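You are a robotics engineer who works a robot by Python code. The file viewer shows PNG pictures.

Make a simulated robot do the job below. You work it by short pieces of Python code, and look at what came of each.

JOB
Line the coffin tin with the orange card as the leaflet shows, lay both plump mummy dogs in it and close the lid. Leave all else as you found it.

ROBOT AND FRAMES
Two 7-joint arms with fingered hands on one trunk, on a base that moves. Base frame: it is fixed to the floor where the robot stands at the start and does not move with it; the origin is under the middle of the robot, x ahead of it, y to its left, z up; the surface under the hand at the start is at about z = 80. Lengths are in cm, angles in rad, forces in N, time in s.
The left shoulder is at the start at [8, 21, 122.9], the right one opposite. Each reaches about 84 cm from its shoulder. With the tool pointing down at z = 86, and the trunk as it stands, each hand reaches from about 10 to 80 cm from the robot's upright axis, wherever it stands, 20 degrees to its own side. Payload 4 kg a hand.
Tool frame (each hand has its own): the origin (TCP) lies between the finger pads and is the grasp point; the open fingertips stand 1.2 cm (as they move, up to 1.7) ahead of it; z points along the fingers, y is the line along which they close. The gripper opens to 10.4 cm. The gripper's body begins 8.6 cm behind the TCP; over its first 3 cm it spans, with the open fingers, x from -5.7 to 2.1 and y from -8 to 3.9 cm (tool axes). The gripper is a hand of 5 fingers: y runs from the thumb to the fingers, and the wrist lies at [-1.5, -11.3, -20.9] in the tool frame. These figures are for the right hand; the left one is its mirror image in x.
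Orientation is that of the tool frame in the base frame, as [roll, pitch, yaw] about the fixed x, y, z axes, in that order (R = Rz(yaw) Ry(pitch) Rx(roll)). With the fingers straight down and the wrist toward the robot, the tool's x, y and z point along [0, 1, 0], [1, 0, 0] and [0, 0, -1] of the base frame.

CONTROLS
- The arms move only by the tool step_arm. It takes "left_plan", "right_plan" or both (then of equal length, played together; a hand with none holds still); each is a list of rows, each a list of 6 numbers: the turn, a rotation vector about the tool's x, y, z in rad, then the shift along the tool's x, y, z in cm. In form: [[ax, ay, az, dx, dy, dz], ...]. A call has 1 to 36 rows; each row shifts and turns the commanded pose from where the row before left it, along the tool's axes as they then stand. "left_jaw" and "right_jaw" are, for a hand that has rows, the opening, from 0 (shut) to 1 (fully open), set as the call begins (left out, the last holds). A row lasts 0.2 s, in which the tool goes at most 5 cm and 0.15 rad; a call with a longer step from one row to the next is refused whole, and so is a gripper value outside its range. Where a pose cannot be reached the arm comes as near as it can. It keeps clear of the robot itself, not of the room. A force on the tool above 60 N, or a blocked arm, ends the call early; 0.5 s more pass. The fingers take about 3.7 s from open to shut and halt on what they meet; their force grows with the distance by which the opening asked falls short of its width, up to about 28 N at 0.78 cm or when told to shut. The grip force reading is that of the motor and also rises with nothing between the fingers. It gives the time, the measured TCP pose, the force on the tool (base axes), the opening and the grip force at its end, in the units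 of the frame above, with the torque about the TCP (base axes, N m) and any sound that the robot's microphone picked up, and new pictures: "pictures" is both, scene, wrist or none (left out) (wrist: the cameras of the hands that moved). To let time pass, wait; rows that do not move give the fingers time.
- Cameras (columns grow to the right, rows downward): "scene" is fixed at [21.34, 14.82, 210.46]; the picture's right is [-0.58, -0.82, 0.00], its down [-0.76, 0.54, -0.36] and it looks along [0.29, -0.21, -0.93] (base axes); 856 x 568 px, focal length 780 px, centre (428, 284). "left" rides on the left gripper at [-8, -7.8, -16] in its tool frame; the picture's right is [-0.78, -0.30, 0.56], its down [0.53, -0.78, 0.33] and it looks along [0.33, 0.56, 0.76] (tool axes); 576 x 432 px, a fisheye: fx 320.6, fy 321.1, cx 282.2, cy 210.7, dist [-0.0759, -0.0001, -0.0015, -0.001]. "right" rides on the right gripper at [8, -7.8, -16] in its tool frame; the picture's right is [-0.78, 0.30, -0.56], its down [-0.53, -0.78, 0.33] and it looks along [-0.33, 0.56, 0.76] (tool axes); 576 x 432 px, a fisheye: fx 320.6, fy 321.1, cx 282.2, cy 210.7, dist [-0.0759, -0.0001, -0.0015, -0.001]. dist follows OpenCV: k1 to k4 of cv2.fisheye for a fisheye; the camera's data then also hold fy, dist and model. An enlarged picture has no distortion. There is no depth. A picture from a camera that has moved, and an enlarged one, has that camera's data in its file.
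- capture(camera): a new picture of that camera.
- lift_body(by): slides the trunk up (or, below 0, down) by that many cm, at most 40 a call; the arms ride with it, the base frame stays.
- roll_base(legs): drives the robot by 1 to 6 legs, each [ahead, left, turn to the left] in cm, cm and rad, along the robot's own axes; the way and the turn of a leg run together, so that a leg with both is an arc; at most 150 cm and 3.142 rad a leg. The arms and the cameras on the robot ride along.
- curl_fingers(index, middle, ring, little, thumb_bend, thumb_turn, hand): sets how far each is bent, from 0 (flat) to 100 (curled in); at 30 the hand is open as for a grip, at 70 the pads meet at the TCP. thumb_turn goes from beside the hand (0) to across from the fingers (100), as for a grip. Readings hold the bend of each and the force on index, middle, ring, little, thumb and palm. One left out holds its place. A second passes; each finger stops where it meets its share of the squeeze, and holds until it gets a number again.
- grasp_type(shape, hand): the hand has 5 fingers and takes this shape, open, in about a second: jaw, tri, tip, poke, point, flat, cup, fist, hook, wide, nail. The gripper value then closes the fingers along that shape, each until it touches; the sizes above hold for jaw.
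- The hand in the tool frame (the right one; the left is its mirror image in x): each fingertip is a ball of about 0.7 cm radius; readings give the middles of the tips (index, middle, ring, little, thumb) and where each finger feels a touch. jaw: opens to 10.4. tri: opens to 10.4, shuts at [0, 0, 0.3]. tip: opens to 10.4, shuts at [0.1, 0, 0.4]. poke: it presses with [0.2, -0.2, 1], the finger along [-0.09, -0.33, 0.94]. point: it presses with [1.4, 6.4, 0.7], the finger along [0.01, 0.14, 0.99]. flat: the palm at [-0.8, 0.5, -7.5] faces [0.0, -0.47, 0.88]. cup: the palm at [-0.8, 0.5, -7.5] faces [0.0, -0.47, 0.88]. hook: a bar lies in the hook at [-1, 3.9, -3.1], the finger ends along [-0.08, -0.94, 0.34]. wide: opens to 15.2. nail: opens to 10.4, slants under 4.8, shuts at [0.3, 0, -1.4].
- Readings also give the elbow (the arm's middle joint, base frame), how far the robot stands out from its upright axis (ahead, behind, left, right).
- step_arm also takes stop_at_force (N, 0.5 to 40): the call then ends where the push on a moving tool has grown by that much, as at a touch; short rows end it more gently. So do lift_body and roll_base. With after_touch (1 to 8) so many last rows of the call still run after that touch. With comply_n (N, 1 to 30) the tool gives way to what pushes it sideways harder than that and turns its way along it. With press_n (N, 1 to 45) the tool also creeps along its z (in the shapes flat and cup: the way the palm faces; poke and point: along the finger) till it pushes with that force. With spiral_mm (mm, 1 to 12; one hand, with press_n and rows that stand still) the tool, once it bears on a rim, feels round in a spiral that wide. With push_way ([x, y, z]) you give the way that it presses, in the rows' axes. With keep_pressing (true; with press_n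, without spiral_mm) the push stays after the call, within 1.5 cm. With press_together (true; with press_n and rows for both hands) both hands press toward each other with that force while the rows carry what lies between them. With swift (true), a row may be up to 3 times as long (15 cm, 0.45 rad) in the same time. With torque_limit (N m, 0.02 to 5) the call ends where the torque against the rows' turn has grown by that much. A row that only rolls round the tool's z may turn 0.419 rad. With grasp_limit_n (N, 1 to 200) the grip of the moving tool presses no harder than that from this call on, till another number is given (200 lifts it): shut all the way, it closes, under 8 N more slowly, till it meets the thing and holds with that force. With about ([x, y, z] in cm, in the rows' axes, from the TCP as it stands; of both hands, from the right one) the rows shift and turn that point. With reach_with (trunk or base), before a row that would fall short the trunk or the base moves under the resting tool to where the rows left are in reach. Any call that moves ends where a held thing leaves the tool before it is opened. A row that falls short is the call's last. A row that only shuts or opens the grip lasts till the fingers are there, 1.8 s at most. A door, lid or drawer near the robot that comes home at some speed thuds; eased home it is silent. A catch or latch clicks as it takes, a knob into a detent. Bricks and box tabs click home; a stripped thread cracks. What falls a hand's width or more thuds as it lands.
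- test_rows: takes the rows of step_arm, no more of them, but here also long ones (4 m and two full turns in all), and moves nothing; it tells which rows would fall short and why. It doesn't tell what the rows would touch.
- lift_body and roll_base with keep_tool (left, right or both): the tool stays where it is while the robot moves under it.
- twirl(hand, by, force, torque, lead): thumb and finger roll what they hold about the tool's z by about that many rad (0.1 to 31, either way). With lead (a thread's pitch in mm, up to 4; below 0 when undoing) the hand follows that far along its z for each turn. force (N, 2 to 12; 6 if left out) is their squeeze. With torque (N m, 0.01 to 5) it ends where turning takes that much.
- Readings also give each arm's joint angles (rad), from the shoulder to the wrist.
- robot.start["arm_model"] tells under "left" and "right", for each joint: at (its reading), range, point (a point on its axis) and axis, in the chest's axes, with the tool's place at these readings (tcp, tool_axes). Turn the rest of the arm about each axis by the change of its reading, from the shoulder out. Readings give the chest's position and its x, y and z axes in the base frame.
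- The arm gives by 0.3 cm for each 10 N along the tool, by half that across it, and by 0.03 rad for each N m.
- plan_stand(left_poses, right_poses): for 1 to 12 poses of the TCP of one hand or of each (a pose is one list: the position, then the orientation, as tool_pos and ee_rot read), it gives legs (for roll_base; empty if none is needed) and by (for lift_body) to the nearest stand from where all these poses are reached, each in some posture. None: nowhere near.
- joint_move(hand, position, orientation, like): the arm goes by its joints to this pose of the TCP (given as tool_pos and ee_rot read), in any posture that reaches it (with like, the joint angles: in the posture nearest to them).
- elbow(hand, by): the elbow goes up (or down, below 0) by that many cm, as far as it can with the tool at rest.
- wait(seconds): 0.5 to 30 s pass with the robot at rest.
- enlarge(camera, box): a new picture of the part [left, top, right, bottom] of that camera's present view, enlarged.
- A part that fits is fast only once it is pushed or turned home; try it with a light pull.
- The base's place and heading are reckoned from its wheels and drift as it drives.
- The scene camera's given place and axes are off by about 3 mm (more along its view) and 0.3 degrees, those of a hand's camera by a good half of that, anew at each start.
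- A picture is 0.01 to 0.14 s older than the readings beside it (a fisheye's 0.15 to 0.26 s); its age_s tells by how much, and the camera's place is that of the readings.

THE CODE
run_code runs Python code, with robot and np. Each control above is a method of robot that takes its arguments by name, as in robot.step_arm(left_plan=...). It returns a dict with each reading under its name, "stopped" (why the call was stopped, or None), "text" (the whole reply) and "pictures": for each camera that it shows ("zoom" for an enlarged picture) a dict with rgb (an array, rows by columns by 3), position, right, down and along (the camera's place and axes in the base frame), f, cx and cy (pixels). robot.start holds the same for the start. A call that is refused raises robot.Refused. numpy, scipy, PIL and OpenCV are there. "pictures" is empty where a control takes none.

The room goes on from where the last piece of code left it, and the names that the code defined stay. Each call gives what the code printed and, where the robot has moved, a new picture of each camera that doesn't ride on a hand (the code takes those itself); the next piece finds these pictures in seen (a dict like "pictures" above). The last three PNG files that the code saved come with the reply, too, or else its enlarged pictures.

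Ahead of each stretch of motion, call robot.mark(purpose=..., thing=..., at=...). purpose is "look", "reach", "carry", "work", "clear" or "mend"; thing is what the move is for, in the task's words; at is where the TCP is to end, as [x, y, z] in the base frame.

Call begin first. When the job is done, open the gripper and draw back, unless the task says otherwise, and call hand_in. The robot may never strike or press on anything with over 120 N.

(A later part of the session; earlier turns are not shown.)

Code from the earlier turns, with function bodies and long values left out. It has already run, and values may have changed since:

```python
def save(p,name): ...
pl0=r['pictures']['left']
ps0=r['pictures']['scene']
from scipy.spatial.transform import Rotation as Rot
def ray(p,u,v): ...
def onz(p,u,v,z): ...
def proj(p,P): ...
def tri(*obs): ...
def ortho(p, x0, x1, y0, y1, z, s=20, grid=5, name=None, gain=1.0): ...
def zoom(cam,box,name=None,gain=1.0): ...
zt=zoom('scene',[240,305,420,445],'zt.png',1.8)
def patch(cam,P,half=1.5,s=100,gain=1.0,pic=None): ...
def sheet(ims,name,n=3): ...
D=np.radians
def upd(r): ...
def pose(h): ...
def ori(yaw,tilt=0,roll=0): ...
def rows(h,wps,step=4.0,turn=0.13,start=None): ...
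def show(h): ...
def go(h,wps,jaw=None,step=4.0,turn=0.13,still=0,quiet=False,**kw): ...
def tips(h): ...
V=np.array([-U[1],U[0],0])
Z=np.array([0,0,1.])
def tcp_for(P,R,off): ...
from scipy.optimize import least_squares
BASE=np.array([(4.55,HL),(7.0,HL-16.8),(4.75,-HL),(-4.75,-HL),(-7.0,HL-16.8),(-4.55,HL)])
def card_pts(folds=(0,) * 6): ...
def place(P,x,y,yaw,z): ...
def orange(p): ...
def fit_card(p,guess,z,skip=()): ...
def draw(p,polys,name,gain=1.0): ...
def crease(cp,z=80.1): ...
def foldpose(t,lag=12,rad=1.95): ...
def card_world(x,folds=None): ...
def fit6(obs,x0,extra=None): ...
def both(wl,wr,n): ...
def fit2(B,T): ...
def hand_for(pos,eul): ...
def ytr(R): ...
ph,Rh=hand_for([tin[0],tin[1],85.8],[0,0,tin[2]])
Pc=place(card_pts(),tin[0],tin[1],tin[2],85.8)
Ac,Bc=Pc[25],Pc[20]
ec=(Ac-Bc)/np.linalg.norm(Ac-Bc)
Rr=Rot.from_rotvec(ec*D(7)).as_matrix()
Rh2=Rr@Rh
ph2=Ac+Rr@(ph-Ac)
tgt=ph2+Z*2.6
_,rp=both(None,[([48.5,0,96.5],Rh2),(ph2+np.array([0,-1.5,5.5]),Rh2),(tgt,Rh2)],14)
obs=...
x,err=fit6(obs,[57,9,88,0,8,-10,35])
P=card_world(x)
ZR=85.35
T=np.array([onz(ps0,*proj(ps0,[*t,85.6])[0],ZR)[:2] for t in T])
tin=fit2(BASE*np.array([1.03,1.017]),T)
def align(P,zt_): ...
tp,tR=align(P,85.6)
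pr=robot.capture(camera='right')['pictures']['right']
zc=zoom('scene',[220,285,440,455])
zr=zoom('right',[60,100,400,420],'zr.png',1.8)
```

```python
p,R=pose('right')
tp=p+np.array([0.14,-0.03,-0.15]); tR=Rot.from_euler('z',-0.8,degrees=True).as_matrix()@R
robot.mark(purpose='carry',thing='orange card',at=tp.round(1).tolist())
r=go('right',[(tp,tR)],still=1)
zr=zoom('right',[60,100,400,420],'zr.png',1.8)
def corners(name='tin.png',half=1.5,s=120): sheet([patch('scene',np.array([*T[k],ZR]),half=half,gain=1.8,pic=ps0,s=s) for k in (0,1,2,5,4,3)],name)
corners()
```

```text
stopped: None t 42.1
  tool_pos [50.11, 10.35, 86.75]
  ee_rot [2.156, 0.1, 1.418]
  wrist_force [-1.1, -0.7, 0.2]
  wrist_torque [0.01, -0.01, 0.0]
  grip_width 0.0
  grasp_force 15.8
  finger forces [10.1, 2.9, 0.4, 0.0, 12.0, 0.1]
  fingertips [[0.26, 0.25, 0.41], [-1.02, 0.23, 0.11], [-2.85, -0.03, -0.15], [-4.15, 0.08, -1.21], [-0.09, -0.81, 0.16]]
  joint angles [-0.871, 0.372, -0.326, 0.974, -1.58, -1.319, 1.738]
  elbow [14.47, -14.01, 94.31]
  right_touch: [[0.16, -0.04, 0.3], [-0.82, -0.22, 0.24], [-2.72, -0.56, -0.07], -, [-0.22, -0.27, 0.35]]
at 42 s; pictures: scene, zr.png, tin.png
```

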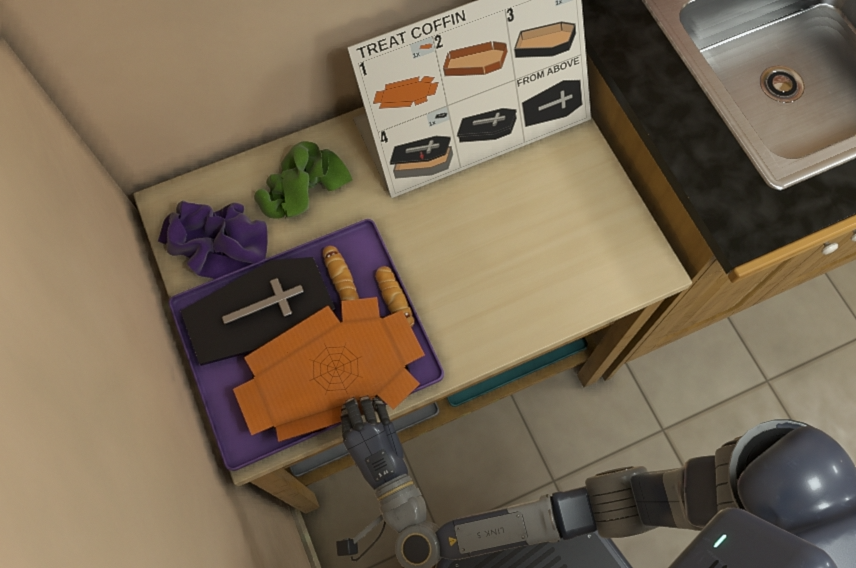

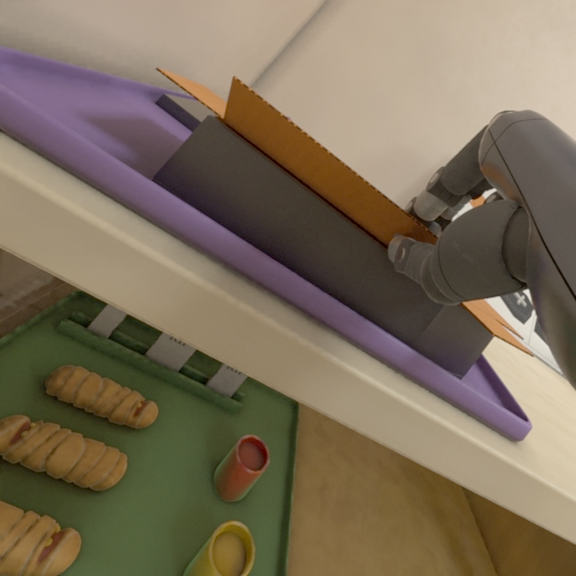

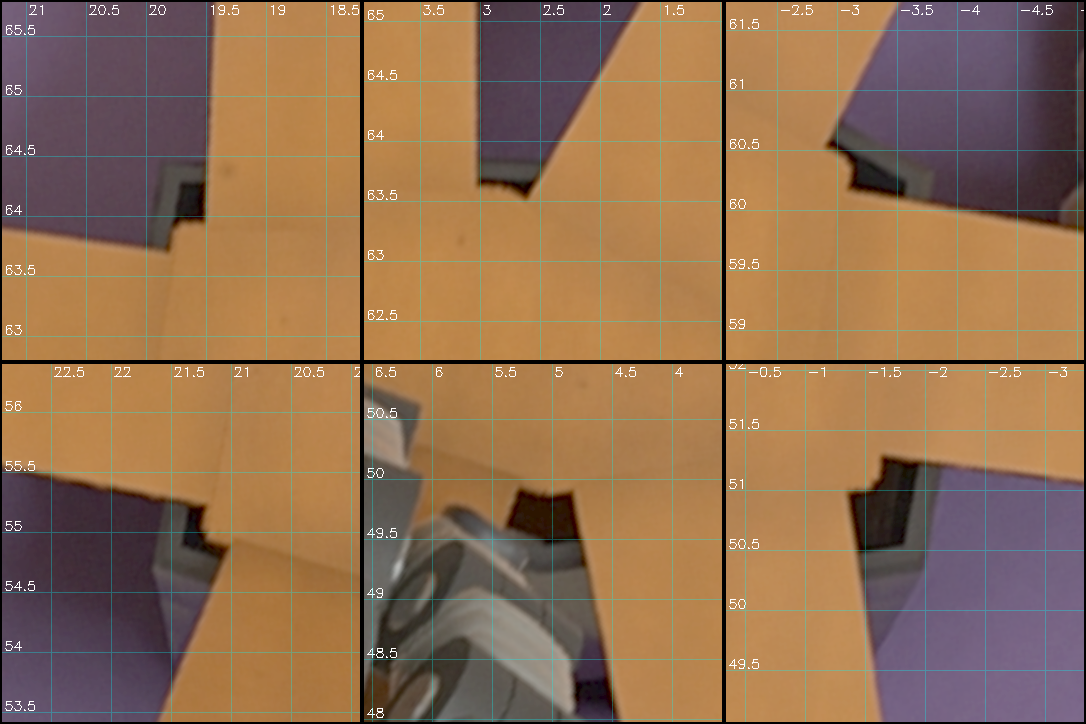

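```python
p,R=pose('right')
tp=p+np.array([-0.03,-0.05,0]); tR=Rot.from_euler('z',-1.05,degrees=True).as_matrix()@R
r=go('right',[(tp,tR)],still=1)
corners()
```

```text
stopped: None t 42.6
  tool_pos [49.96, 10.33, 86.55]
  ee_rot [2.155, 0.101, 1.401]
  wrist_force [-0.6, -0.4, 1.0]
  wrist_torque [0.0, 0.0, 0.03]
  grip_width 0.0
  grasp_force 16.6
  finger forces [10.2, 2.9, 0.6, 0.1, 12.1, 0.0]
  fingertips [[0.26, 0.25, 0.41], [-1.02, 0.23, 0.11], [-2.85, -0.03, -0.15], [-4.15, 0.08, -1.21], [-0.09, -0.81, 0.16]]
  joint angles [-0.88, 0.382, -0.325, 0.96, -1.573, -1.34, 1.738]
  elbow [14.74, -14.08, 94.0]
  right_touch: [[0.16, -0.11, 0.26], [-0.76, -0.2, 0.23], [-2.73, -0.57, -0.14], -, [-0.18, -0.23, 0.26]]
at 43 s; pictures: scene, tin.png
```

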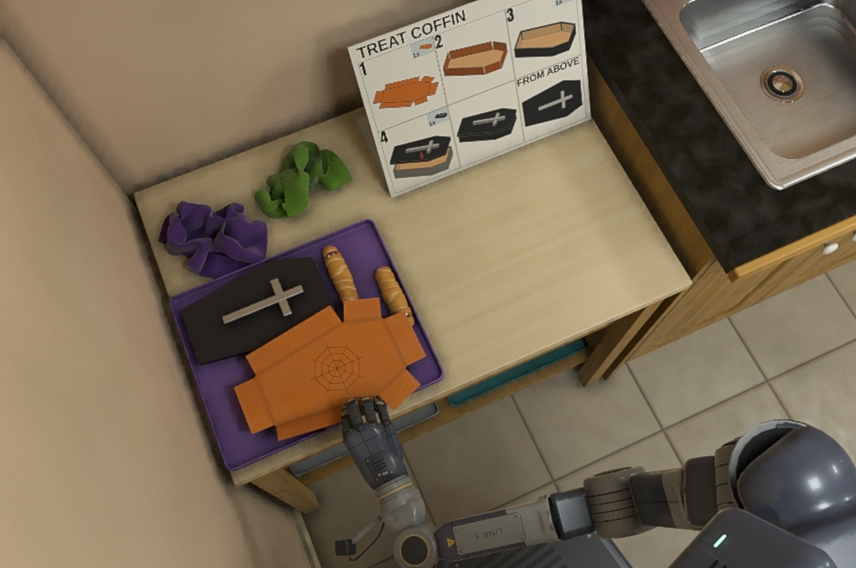

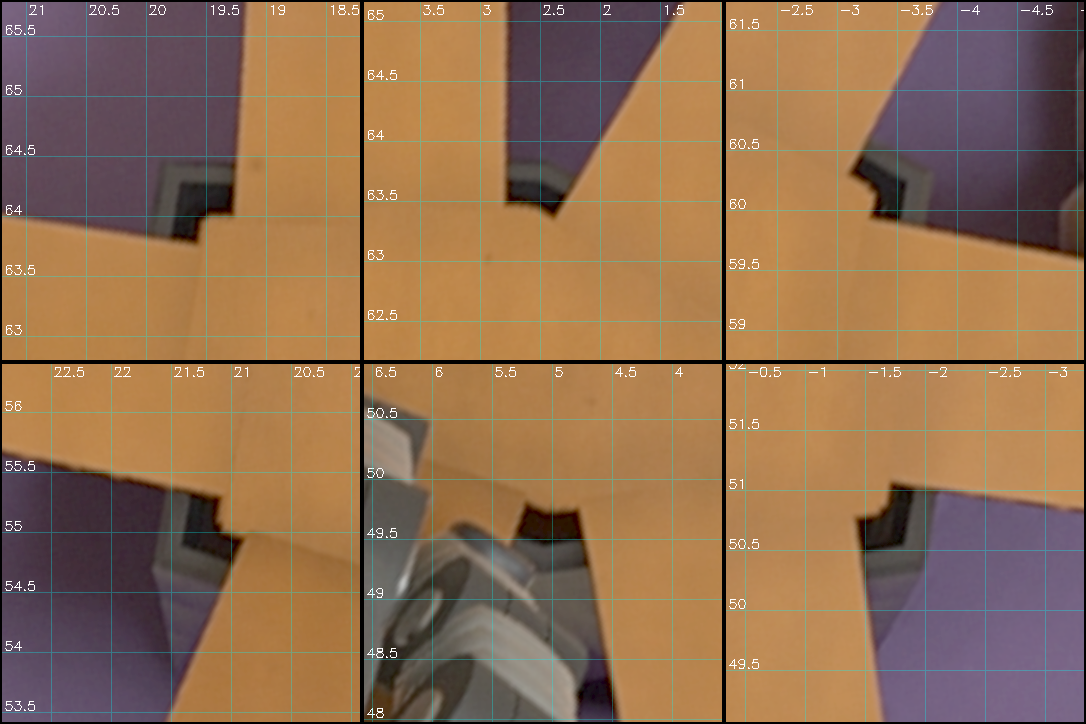

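```python
p,R=pose('right')
Rp=ori(82,0.7,4)
TC=np.array([tin[0],tin[1],0]); TU=np.array([np.cos(D(tin[2])),np.sin(D(tin[2])),0]); TV=np.array([-TU[1],TU[0],0])
Ppress=TC-TU*0.5-TV*0.4
wp=[(p-R[:,2]*2.5,R),(p-R[:,2]*3.2+Z*6,ori(0,42,-4)),(np.array([53,9,94.5]),ori(45,15,0)),(Ppress+Z*88.5,Rp)]
rw=rows('right',wp,turn=0.3)
ex=rows('right',[(Ppress+Z*82,Rp),(Ppress+Z*91,Rp),([63,-7.3,91],ori(79)),([63,-7.3,82],ori(79)),([71.5,-1.5,82],ori(81)),([71.5,-1.5,91],ori(81)),([59,8,91],ori(-10)),([59,8,83],ori(-10))],step=30,turn=0.5,start=(Ppress+Z*88.5,Rp))
print(len(rw),len(ex)); print(robot.test_rows(right_plan=rw+ex)['text'])
```

```text
9 11
right hand would fall short: row 14, 15, 16 (row 14: joint 4 at its end (1 is at the shoulder); short by 7.6 cm and 0.017 rad; another posture of the arm reaches the last pose; with reach_with the robot looks for a place from which the rows are in reach)
right fingertips at the last pose, as now bent (base frame): [[59.3, 8.1, 82.8], [59.0, 7.0, 83.0], [58.5, 5.2, 83.3], [58.4, 3.8, 84.4], [58.2, 8.0, 83.0]]
at 43 s; pictures: scene
```

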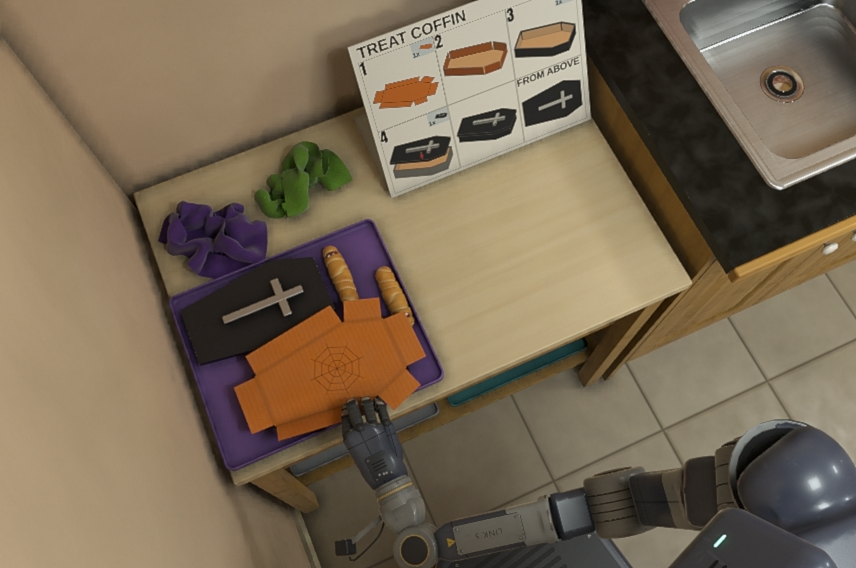

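```python
p,R=pose('right')
robot.mark(purpose='clear',thing='orange card',at=(p-R[:,2]*2.6).round(1).tolist())
rw=[[0.]*6]*4+rows('right',[(p-R[:,2]*2.6,R)],step=0.6)
r=upd(robot.step_arm(right_plan=rw,right_jaw=0.45)); show('right'); print(tips('right'))
corners()
zr=zoom('right',[60,100,400,420],'zr.png',1.8)
```

```text
stopped: None t 46.0
  tool_pos [47.9, 10.96, 88.14]
  ee_rot [2.155, 0.101, 1.401]
  wrist_force [-0.3, -0.1, -0.1]
  wrist_torque [0.0, 0.0, 0.01]
  grip_width 4.65
  grasp_force 0.1
  finger forces [0.0, 0.0, 0.0, 0.1, 0.0, 0.0]
  fingertips [[0.58, 2.97, 0.4], [-1.02, 2.97, 0.4], [-2.68, 3.08, 0.04], [-4.32, 3.33, -1.1], [0.03, -3.11, 0.25]]
  joint angles [-0.918, 0.361, -0.333, 1.037, -1.552, -1.389, 1.676]
  elbow [14.03, -14.74, 94.09]
[[49.98 11.42 90.33]
 [49.71  9.85 90.49]
 [49.2   8.29 90.94]
 [48.14  6.9  91.94]
 [46.37 10.97 85.42]]
at 46 s; pictures: scene, tin.png, zr.png
```

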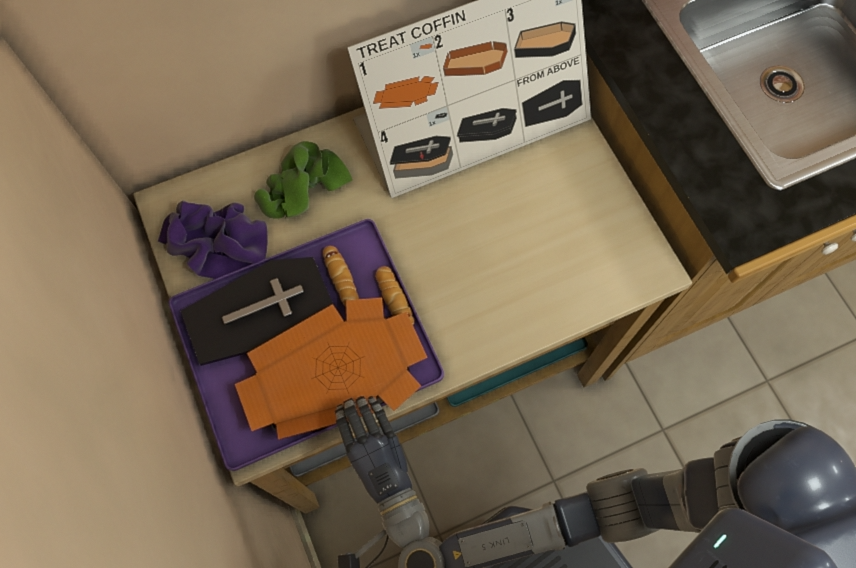

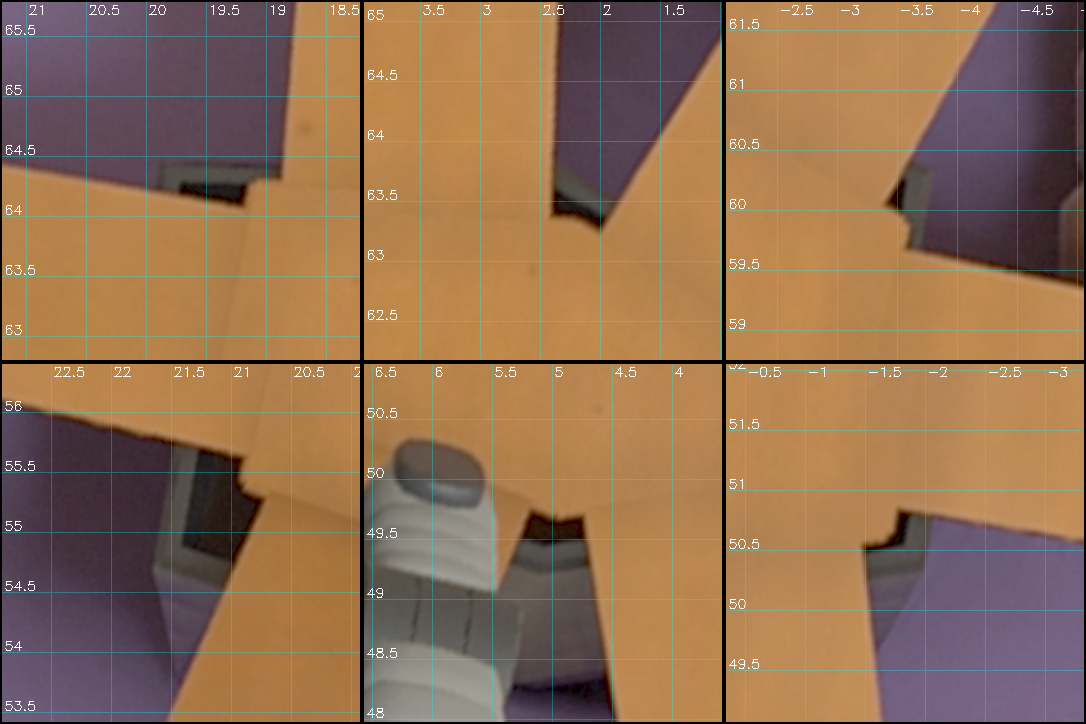

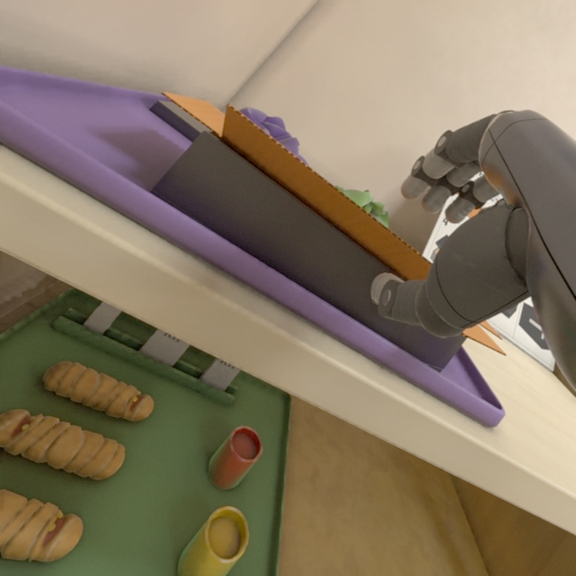

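```python
p,R=pose('right')
Rp=ori(81,0.7,4); P0=Ppress+np.array([0.1,-0.2,0])
wp=[(p-TU*0.8+Z*5.5,ori(-3,48,-4)),(np.array([52.5,9.5,95]),ori(40,18,0)),(P0+Z*91,ori(76,2,3)),(P0+Z*87.6,Rp)]
_,rp=both(None,wp,22)
robot.mark(purpose='reach',thing='orange card',at=(P0+Z*86.6).round(1).tolist())
r=upd(robot.step_arm(right_plan=rp,right_jaw=1.0)); show('right'); print(tips('right'))
r=go('right',[(P0+Z*86.3,Rp)],step=0.15,stop_at_force=1.8,pictures='wrist'); print(tips('right'))
save(r['pictures']['right'],'r.png')
corners()
```

```text
stopped: None t 50.8
  tool_pos [57.1, 8.27, 87.58]
  ee_rot [3.124, -0.07, 2.98]
  wrist_force [0.2, -1.0, 0.4]
  wrist_torque [-0.01, 0.03, 0.02]
  grip_width 9.5
  grasp_force 0.1
  finger forces [0.0, 0.0, 0.0, 0.1, 0.1, 0.0]
  fingertips [[0.64, 5.96, 0.3], [-1.11, 5.85, 0.44], [-2.76, 6.01, -0.02], [-4.35, 5.55, -1.88], [0.03, -6.11, 0.1]]
  joint angles [-0.288, 0.942, -0.119, 0.717, 0.705, -1.377, -1.054]
  elbow [30.4, -14.59, 103.55]
[[57.42 14.26 87.43]
 [59.11 13.88 87.17]
 [60.79 13.76 87.51]
 [62.41 12.99 89.25]
 [56.07  2.25 87.38]]
stopped: stopped in row 8 (right hand): the force on the tool changed by as much as was asked; the commanded pose now lies on the row's line, as far along as the tool got t 53.0
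  tool_pos [56.99, 8.38, 86.58]
  ee_rot [3.133, -0.076, 2.979]
  wrist_force [-0.8, -0.3, -0.3]
  wrist_torque [0.04, 0.01, 0.0]
  grip_width 9.5
  grasp_force 0.1
  finger forces [0.0, 0.0, 0.1, 0.0, 0.1, 0.1]
  fingertips [[0.64, 5.96, 0.3], [-1.11, 5.85, 0.44], [-2.76, 6.01, -0.02], [-4.35, 5.62, -1.9], [0.03, -6.11, 0.1]]
  joint angles [-0.295, 0.948, -0.119, 0.682, 0.702, -1.354, -1.063]
  elbow [30.2, -14.65, 103.76]
[[57.31 14.37 86.38]
 [59.   13.98 86.11]
 [60.68 13.86 86.44]
 [62.32 13.18 88.19]
 [55.96  2.36 86.43]]
at 54 s; pictures: scene, r.png, tin.png
```

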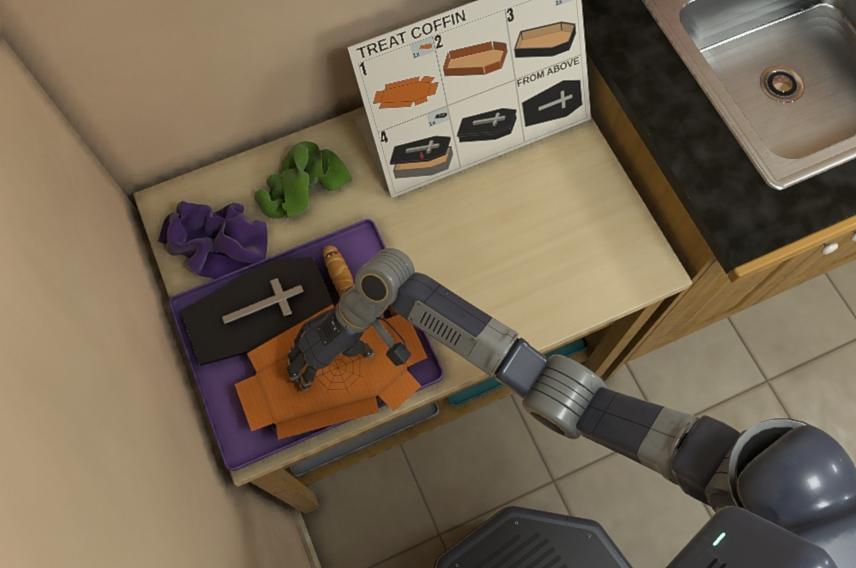

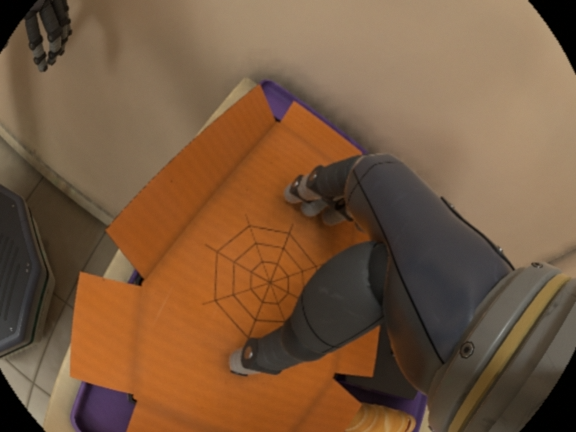

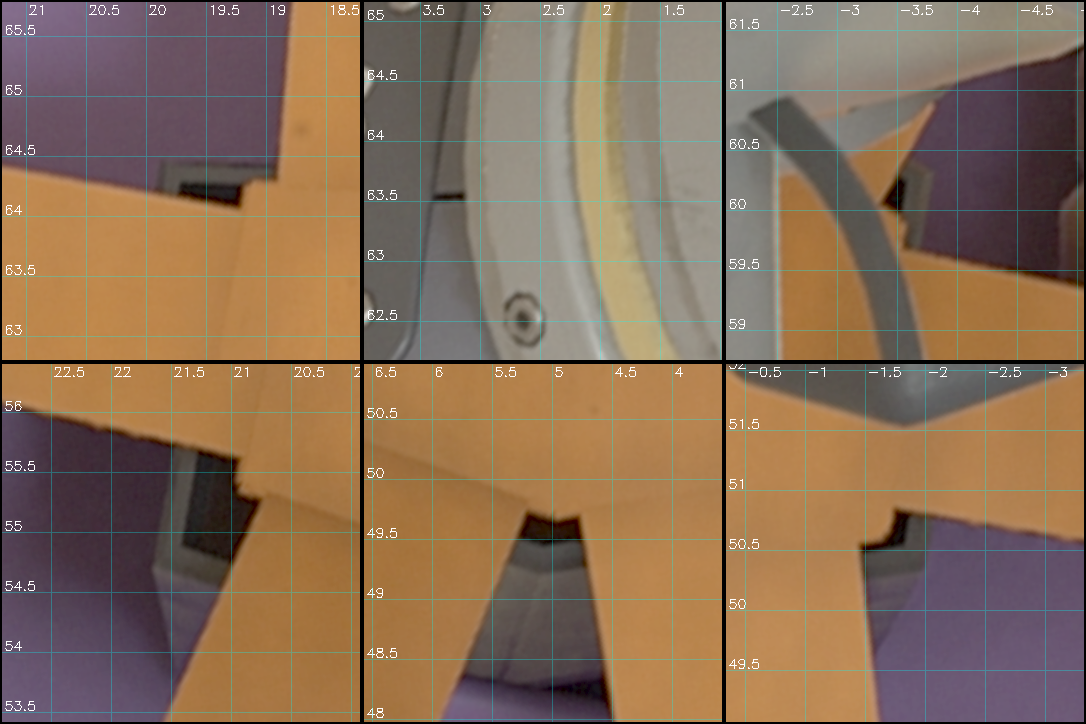

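```python
p,R=pose('right')
R1=R@Rot.from_euler('x',-1.5,degrees=True).as_matrix(); print(ytr(R),ytr(R1))
p1=p-Z*0.17
R2=Rot.from_euler('z',1.5,degrees=True).as_matrix()@R1; p2=p1+np.array([-0.09,0.18,0])
robot.mark(purpose='work',thing='orange card',at=p2.round(1).tolist())
rw=rows('right',[(p1,R1)])+[[0.]*6]*3+rows('right',[(p2,R2)],step=0.07,start=(p1,R1))+[[0.]*6]*2
r=upd(robot.step_arm(right_plan=rw,press_n=2)); show('right'); print(tips('right'))
corners()
```

```text
[80.7  0.5  4.4] [80.7  2.   4.4]
stopped: None t 56.1
  tool_pos [56.94, 8.65, 86.51]
  ee_rot [3.109, -0.075, 3.009]
  wrist_force [-0.1, -0.7, 2.8]
  wrist_torque [-0.09, 0.01, -0.01]
  grip_width 9.31
  grasp_force 0.1
  finger forces [0.0, 0.7, 0.1, 0.1, 1.7, 0.0]
  fingertips [[0.64, 5.96, 0.3], [-1.11, 5.85, 0.44], [-2.76, 6.01, -0.02], [-4.35, 5.62, -1.9], [0.04, -5.81, 0.08]]
  joint angles [-0.291, 0.944, -0.11, 0.67, 0.726, -1.354, -1.11]
  elbow [30.21, -14.65, 103.79]
  left_mean force: [0.14, 0.3, 0.41]
  right_mean force: [0.17, -0.27, 1.94]
  right_touch: [-, [-1.44, 6.11, 1.15], -, -, [-0.26, -6.11, 0.82]]
[[57.09 14.65 86.45]
 [58.79 14.32 86.18]
 [60.48 14.24 86.52]
 [62.13 13.56 88.26]
 [56.11  2.9  86.24]]
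at 57 s; pictures: scene, tin.png
```

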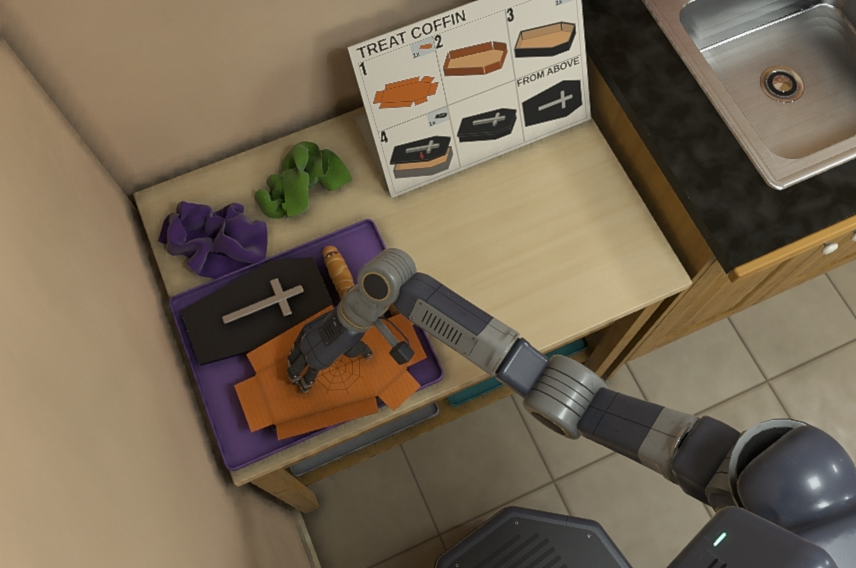

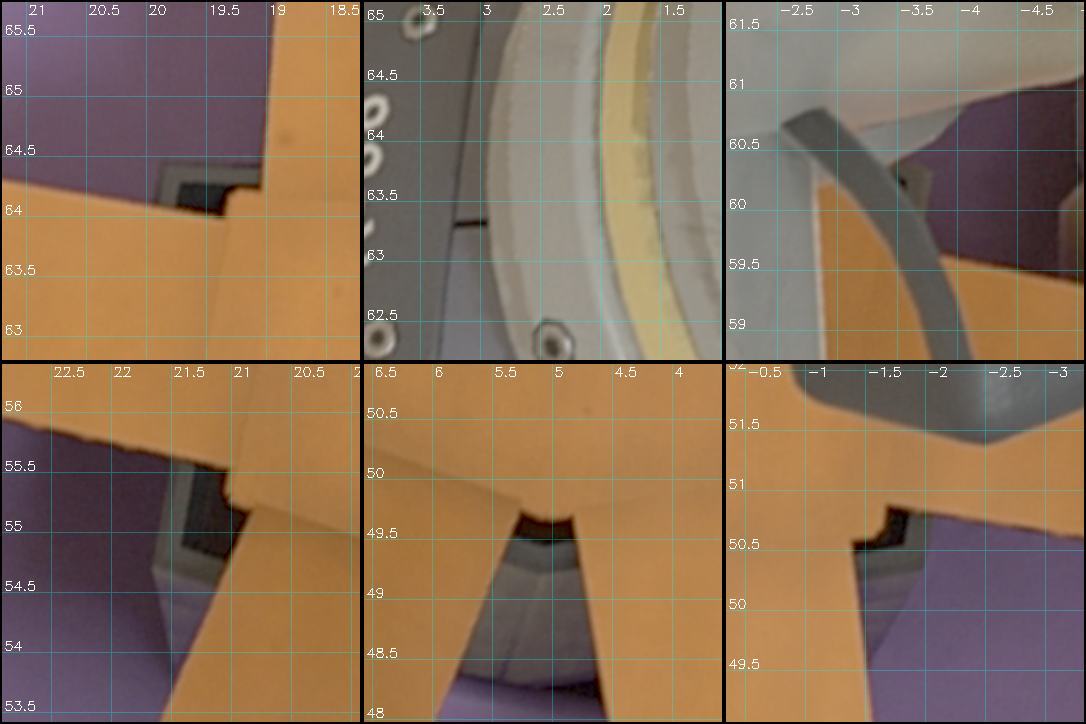

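```python
p,R=pose('right')
R2=Rot.from_euler('z',1.8,degrees=True).as_matrix()@R@Rot.from_euler('x',0.3,degrees=True).as_matrix(); p2=p+np.array([0.0,0.08,0])
r=upd(robot.step_arm(right_plan=rows('right',[(p2,R2)],turn=0.011)+[[0.]*6]*2,press_n=2)); show('right'); print(tips('right'))
corners()
```

```text
stopped: None t 60.4
  tool_pos [56.95, 8.75, 86.56]
  ee_rot [3.108, -0.075, 3.039]
  wrist_force [-0.1, -0.9, 1.3]
  wrist_torque [0.08, -0.06, -0.06]
  grip_width 10.08
  grasp_force 0.0
  finger forces [0.0, 1.5, 0.0, 0.1, 0.4, 0.0]
  fingertips [[0.64, 5.96, 0.3], [-1.11, 5.85, 0.44], [-2.76, 6.01, -0.02], [-4.35, 5.62, -1.9], [0.01, -6.09, 0.2]]
  joint angles [-0.295, 0.967, -0.112, 0.634, 0.735, -1.361, -1.141]
  elbow [30.82, -14.17, 104.22]
  left_mean force: [0.09, 0.15, 0.25]
  right_mean force: [0.23, -0.52, 2.41]
  right_touch: [-, [-1.62, 6.21, 1.19], -, -, [-0.02, -5.95, 0.92]]
[[56.92 14.75 86.51]
 [58.63 14.47 86.23]
 [60.32 14.44 86.57]
 [61.99 13.81 88.32]
 [56.29  2.71 86.16]]
at 60 s; pictures: scene, tin.png
```

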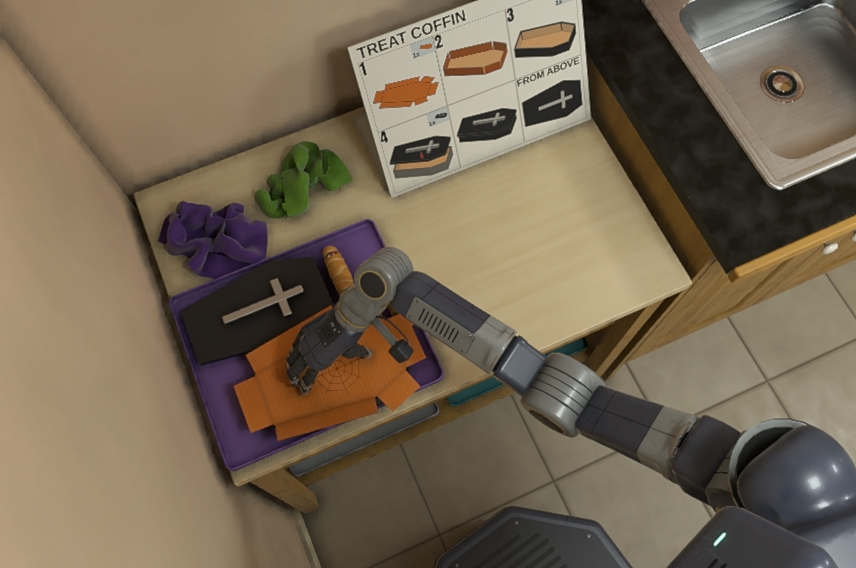

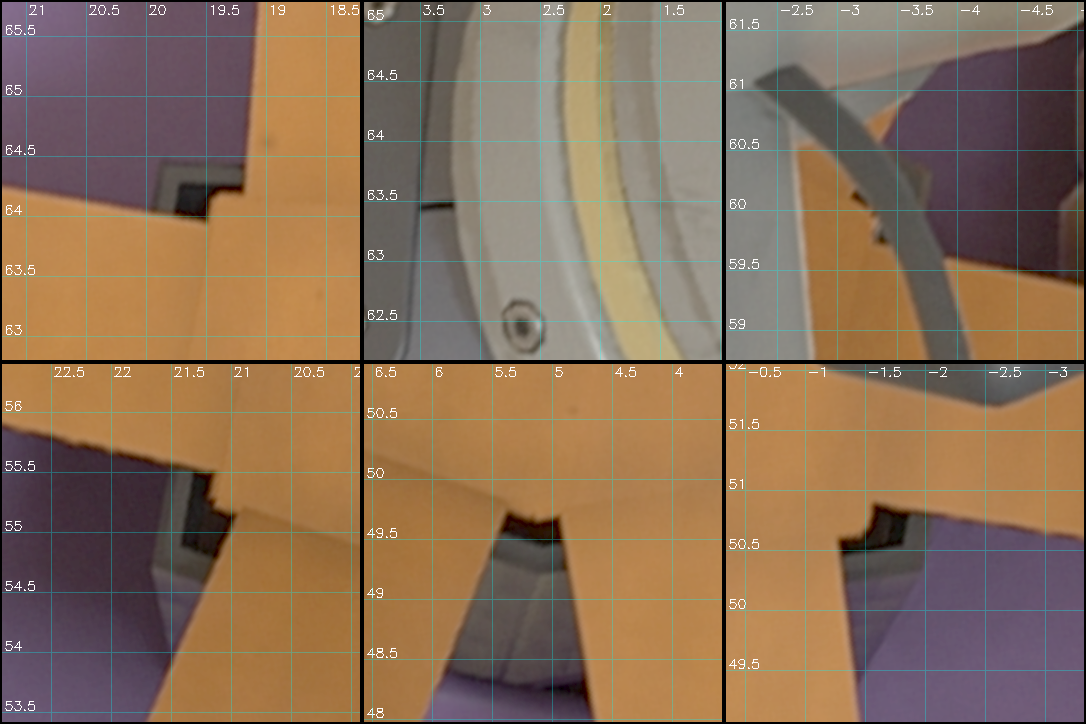

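```python
p,R=pose('right')
R2=Rot.from_euler('z',1.2,degrees=True).as_matrix()@R
p2=p+np.array([0.05,-0.03,-0.15]); p3=p2-Z*1.15
robot.mark(purpose='work',thing='orange card',at=(p2-Z*4.3).round(1).tolist())
r=go('right',[(p2,R2,0.08),(p3,R2,0.12)],stop_at_force=18,pictures='wrist'); print(tips('right'))
save(r['pictures']['right'],'r.png')
corners()
zc=zoom('scene',[220,285,440,455],'c.png',1.3)
```

```text
stopped: None t 63.5
  tool_pos [57.0, 8.81, 86.42]
  ee_rot [3.105, -0.067, 3.059]
  wrist_force [-5.0, -1.3, 17.6]
  wrist_torque [0.09, -0.17, 0.01]
  grip_width 9.26
  grasp_force 0.1
  finger forces [0.0, 10.2, 0.0, 0.1, 7.6, 0.0]
  fingertips [[0.64, 5.96, 0.3], [-1.08, 5.97, 0.36], [-2.76, 6.01, -0.02], [-4.35, 5.62, -1.9], [0.01, -5.91, 0.07]]
  joint angles [-0.295, 0.983, -0.11, 0.593, 0.745, -1.349, -1.182]
  elbow [31.06, -14.51, 104.46]
  right_touch: [-, [-1.48, 6.22, 1.17], -, -, [-0.4, -6.5, 0.67]]
[[56.85 14.81 86.38]
 [58.56 14.68 86.21]
 [60.26 14.57 86.47]
 [61.92 13.97 88.23]
 [56.48  2.93 86.14]]
at 65 s; pictures: scene, r.png, tin.png, c.png
```

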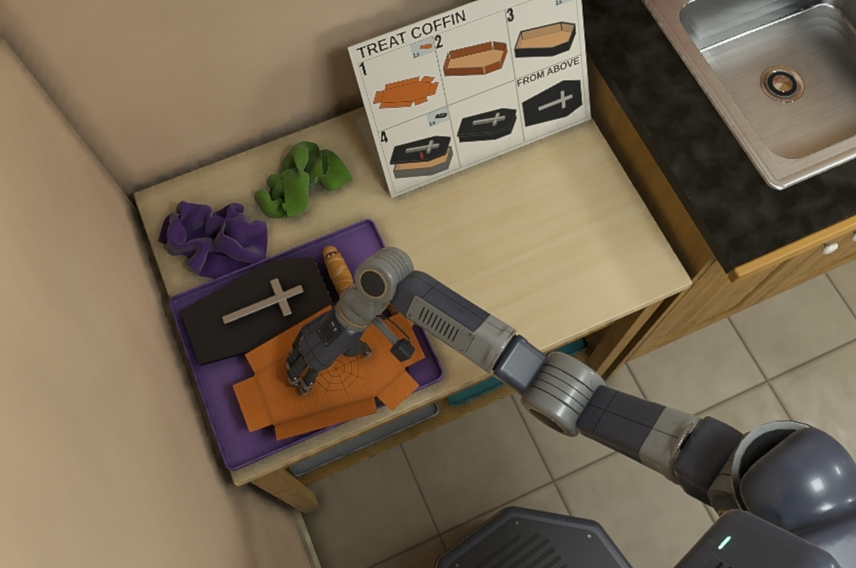

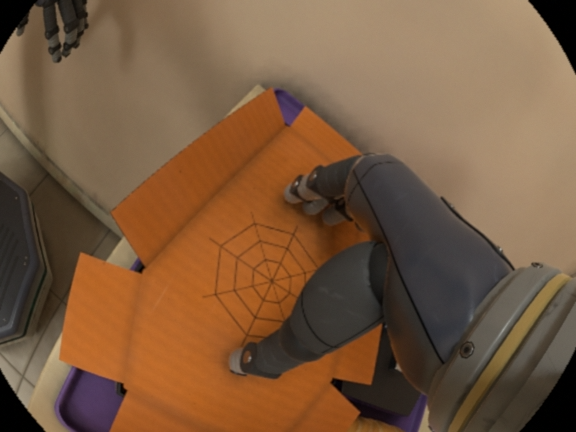

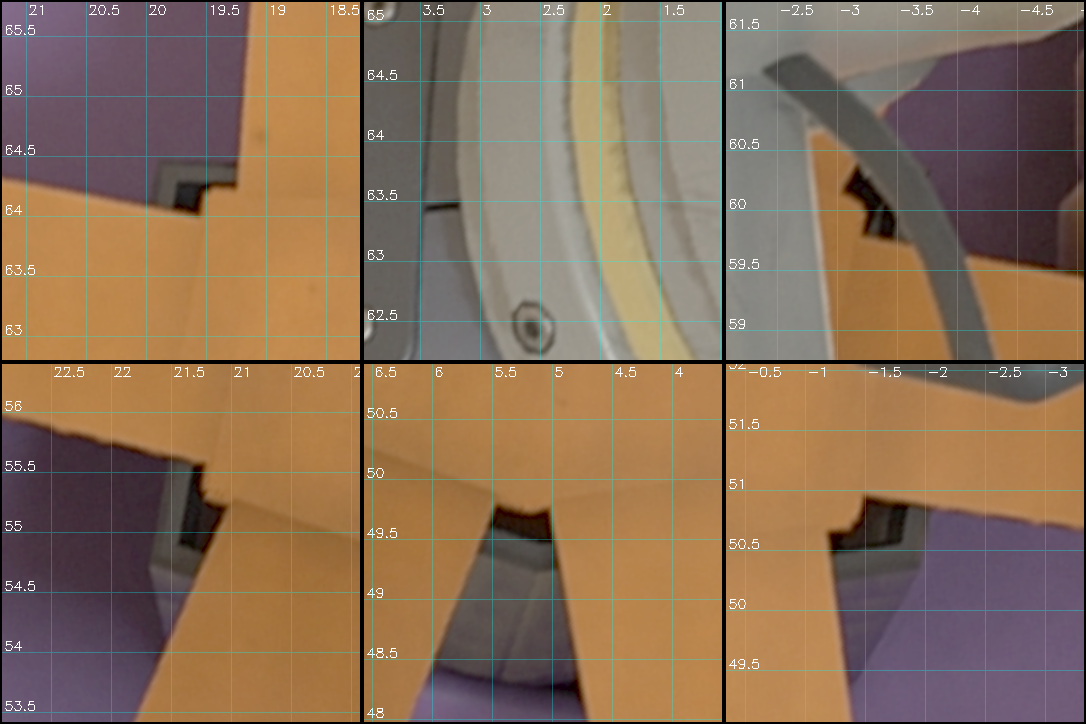

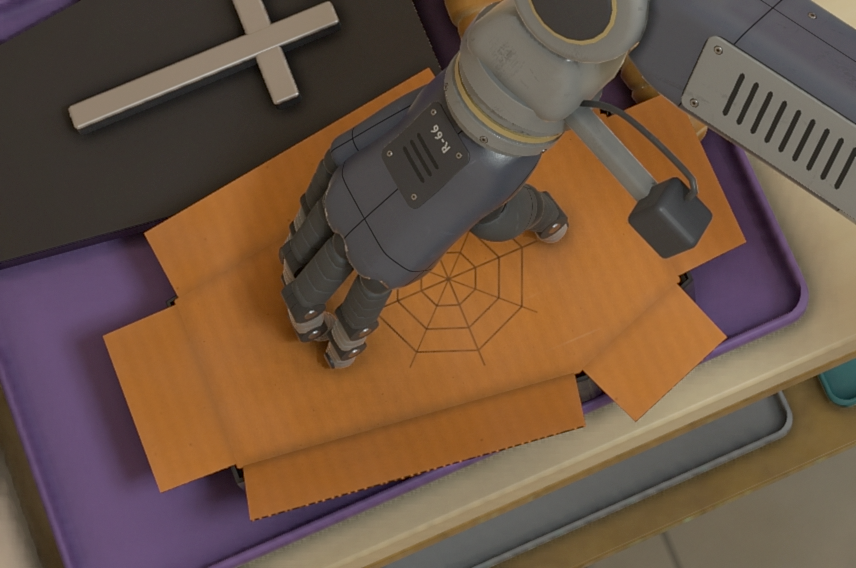

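```python
zr=zoom('right',[50,70,330,432],'zr.png',1.0)
zr2=zoom('right',[40,235,220,432],'zr2.png',1.0)
zr3=zoom('right',[280,300,420,432],'zr3.png',1.0)
```

```text
at 67 s; pictures: zr.png, zr2.png, zr3.png
```

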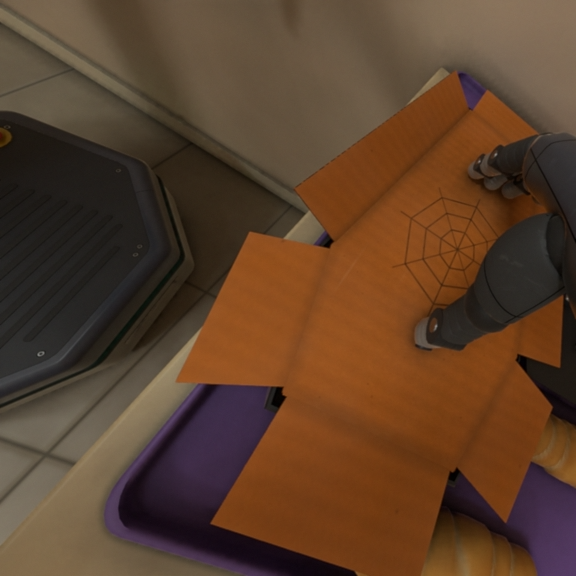

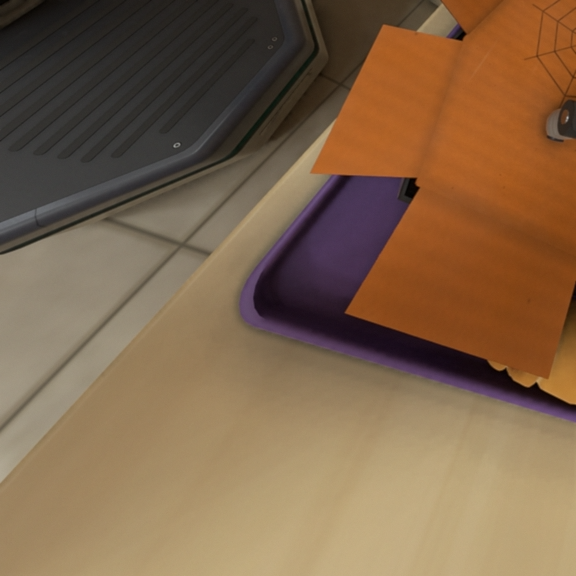

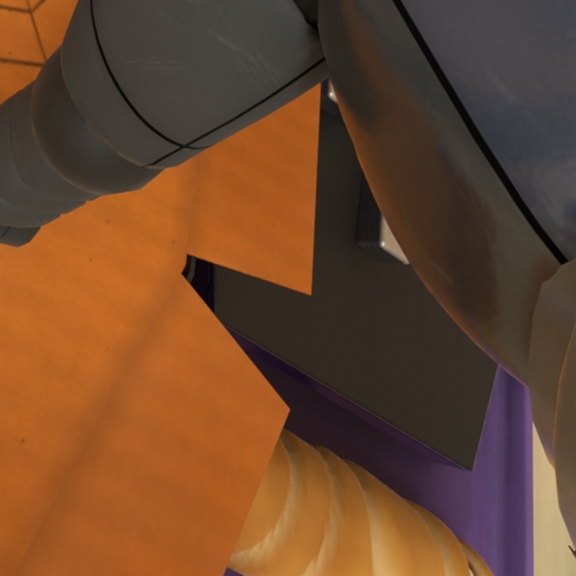

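```python
def fitall(obs,x0,zfix=None,camshift=True):
    def f(x):
        P=card_world(x,x[6:12]); res=[]
        for k,(p,d) in enumerate(obs):
            for i,uv in d.items():
                o,dd=ray(p,*uv)
                if k>0: o=o+x[12:15]
                v=P[i]-o; res+=list(v-dd*(v@dd))
        res+=list(x[12:15]*0.2)
        if zfix is not None: res+=[(x[2]-zfix)*3,x[3]*0.3,x[4]*0.3]
        res+=list((x[6:12]-np.array(x0[6:12]))*0.0005)
        return np.array(res)
    s=least_squares(f,np.array(list(x0)+[0,0,0],float)); return s.x,np.abs(s.fun).max()
obs=[(zc,{0:(175,299),2:(145,234),3:(429,68),12:(664,95),13:(746,242),15:(680,279),17:(727,339),18:(636,421),20:(580,372),22:(584,426),23:(250,519),25:(238,464),27:(161,492),28:(103,337)}),
     (zr,{3:(561,367),5:(517,358),7:(553,409),8:(506,522),10:(454,469),13:(211,523),15:(283,392),17:(176,381),18:(250,232),20:(332,244),22:(295,188),23:(457,72),25:(471,111),27:(487,90)})]
x,err=fitall(obs,[57.5,9,85.5,0,0,-11,0,0,0,0,35,0],zfix=85.48); print(x.round(2),err)
```

```text
[ 57.67   9.03  85.46  -0.27   0.19 -10.9    1.1    2.76  -7.49  -2.53
  34.51   3.36  -0.11  -0.27  -0.  ] 0.6081196878728719
at 67 s; pictures: none, as the robot has not moved
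```

```python
p,R=pose('right')
robot.mark(purpose='clear',thing='orange card',at=(p+Z*1.6).round(1).tolist())
r=go('right',[(p+Z*1.3,R,0.45),(p+Z*2.8,R,0.8)]); print(tips('right'))
p,R=pose('right')
def toolpt(pic,u,v,xt):
    o,d=ray(pic,u,v); o=R.T@(o-p); d=R.T@d; return (o+d*(xt-o[0])/d[0]).round(2)
zz=zoom('right',[180,150,380,370],'zr.png',1.6)
print('half: DIP',toolpt(zz,310,127,1.4),'PIP',toolpt(zz,363,76,1.6),'tip',toolpt(zz,293,180,0.57),' thumb IP',toolpt(zz,234,433,1.0),'tip',toolpt(zz,225,410,0.05))
print('shut: DIP',toolpt(zz,282,213,1.3),'PIP',toolpt(zz,338,150,1.55),'tip',toolpt(zz,268,262,0.42),' thumb IP',toolpt(zz,266,329,1.0))
for uv in [(398,290),(410,360),(420,430)]:
    q=onz(pl0,*uv,0); print('skirting',q.round(1),q@V)
for uv in [(514,507),(436,565),(590,527),(633,566)]: print('base',[onz(ps0,*uv,z).round(1) for z in (25,35)])
print('counter',onz(ps0,733,277,90))
q=onz(ps0,234,484,80); print('table corner',q,q@V)
corners()
```

```text
stopped: None t 68.9
  tool_pos [56.93, 8.74, 88.0]
  ee_rot [3.111, -0.074, 3.058]
  wrist_force [-0.2, 0.1, 0.4]
  wrist_torque [0.04, -0.02, -0.03]
  grip_width 10.15
  grasp_force 0.0
  finger forces [0.0, 0.0, 0.0, 0.0, 0.0, 0.0]
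  fingertips [[0.64, 5.96, 0.3], [-1.13, 5.85, 0.43], [-2.76, 6.01, -0.02], [-4.35, 5.62, -1.9], [-0.03, -5.81, 0.22]]
  joint angles [-0.293, 0.988, -0.113, 0.648, 0.737, -1.401, -1.136]
  elbow [30.85, -14.08, 104.85]
[[56.78 14.74 87.93]
 [58.52 14.49 87.67]
 [60.19 14.49 88.  ]
 [61.87 13.9  89.74]
 [56.45  2.96 87.6 ]]
half: DIP [ 1.4   3.78 -1.38] PIP [ 1.6   4.21 -3.74] tip [0.57 3.15 0.27]  thumb IP [ 1.   -4.42 -2.27] tip [ 0.05 -3.38  0.45]
shut: DIP [ 1.3   1.02 -1.4 ] PIP [ 1.55  1.92 -3.65] tip [0.42 0.51 0.27]  thumb IP [ 1.   -2.1  -2.09]
skirting [54.  32.1  0. ] 41.70853086902217
skirting [27.6 38.3  0. ] 42.804253231878114
skirting [-1.6 44.   0. ] 42.868873105665806
base [array([ 23.7, -11. ,  25. ]), array([23.6, -9.6, 35. ])]
base [array([23.8, 10.9, 25. ]), array([23.7, 11.1, 35. ])]
base [array([ 10.2, -22.5,  25. ]), array([ 10.8, -20.4,  35. ])]
base [array([ -1.8, -25. ,  25. ]), array([ -0.5, -22.8,  35. ])]
counter [ 31.14822686 -54.15135368  90.        ]
table corner [52.24220059 31.72349739 80.        ] 41.02992671856971
at 69 s; pictures: scene, zr.png, tin.png
```

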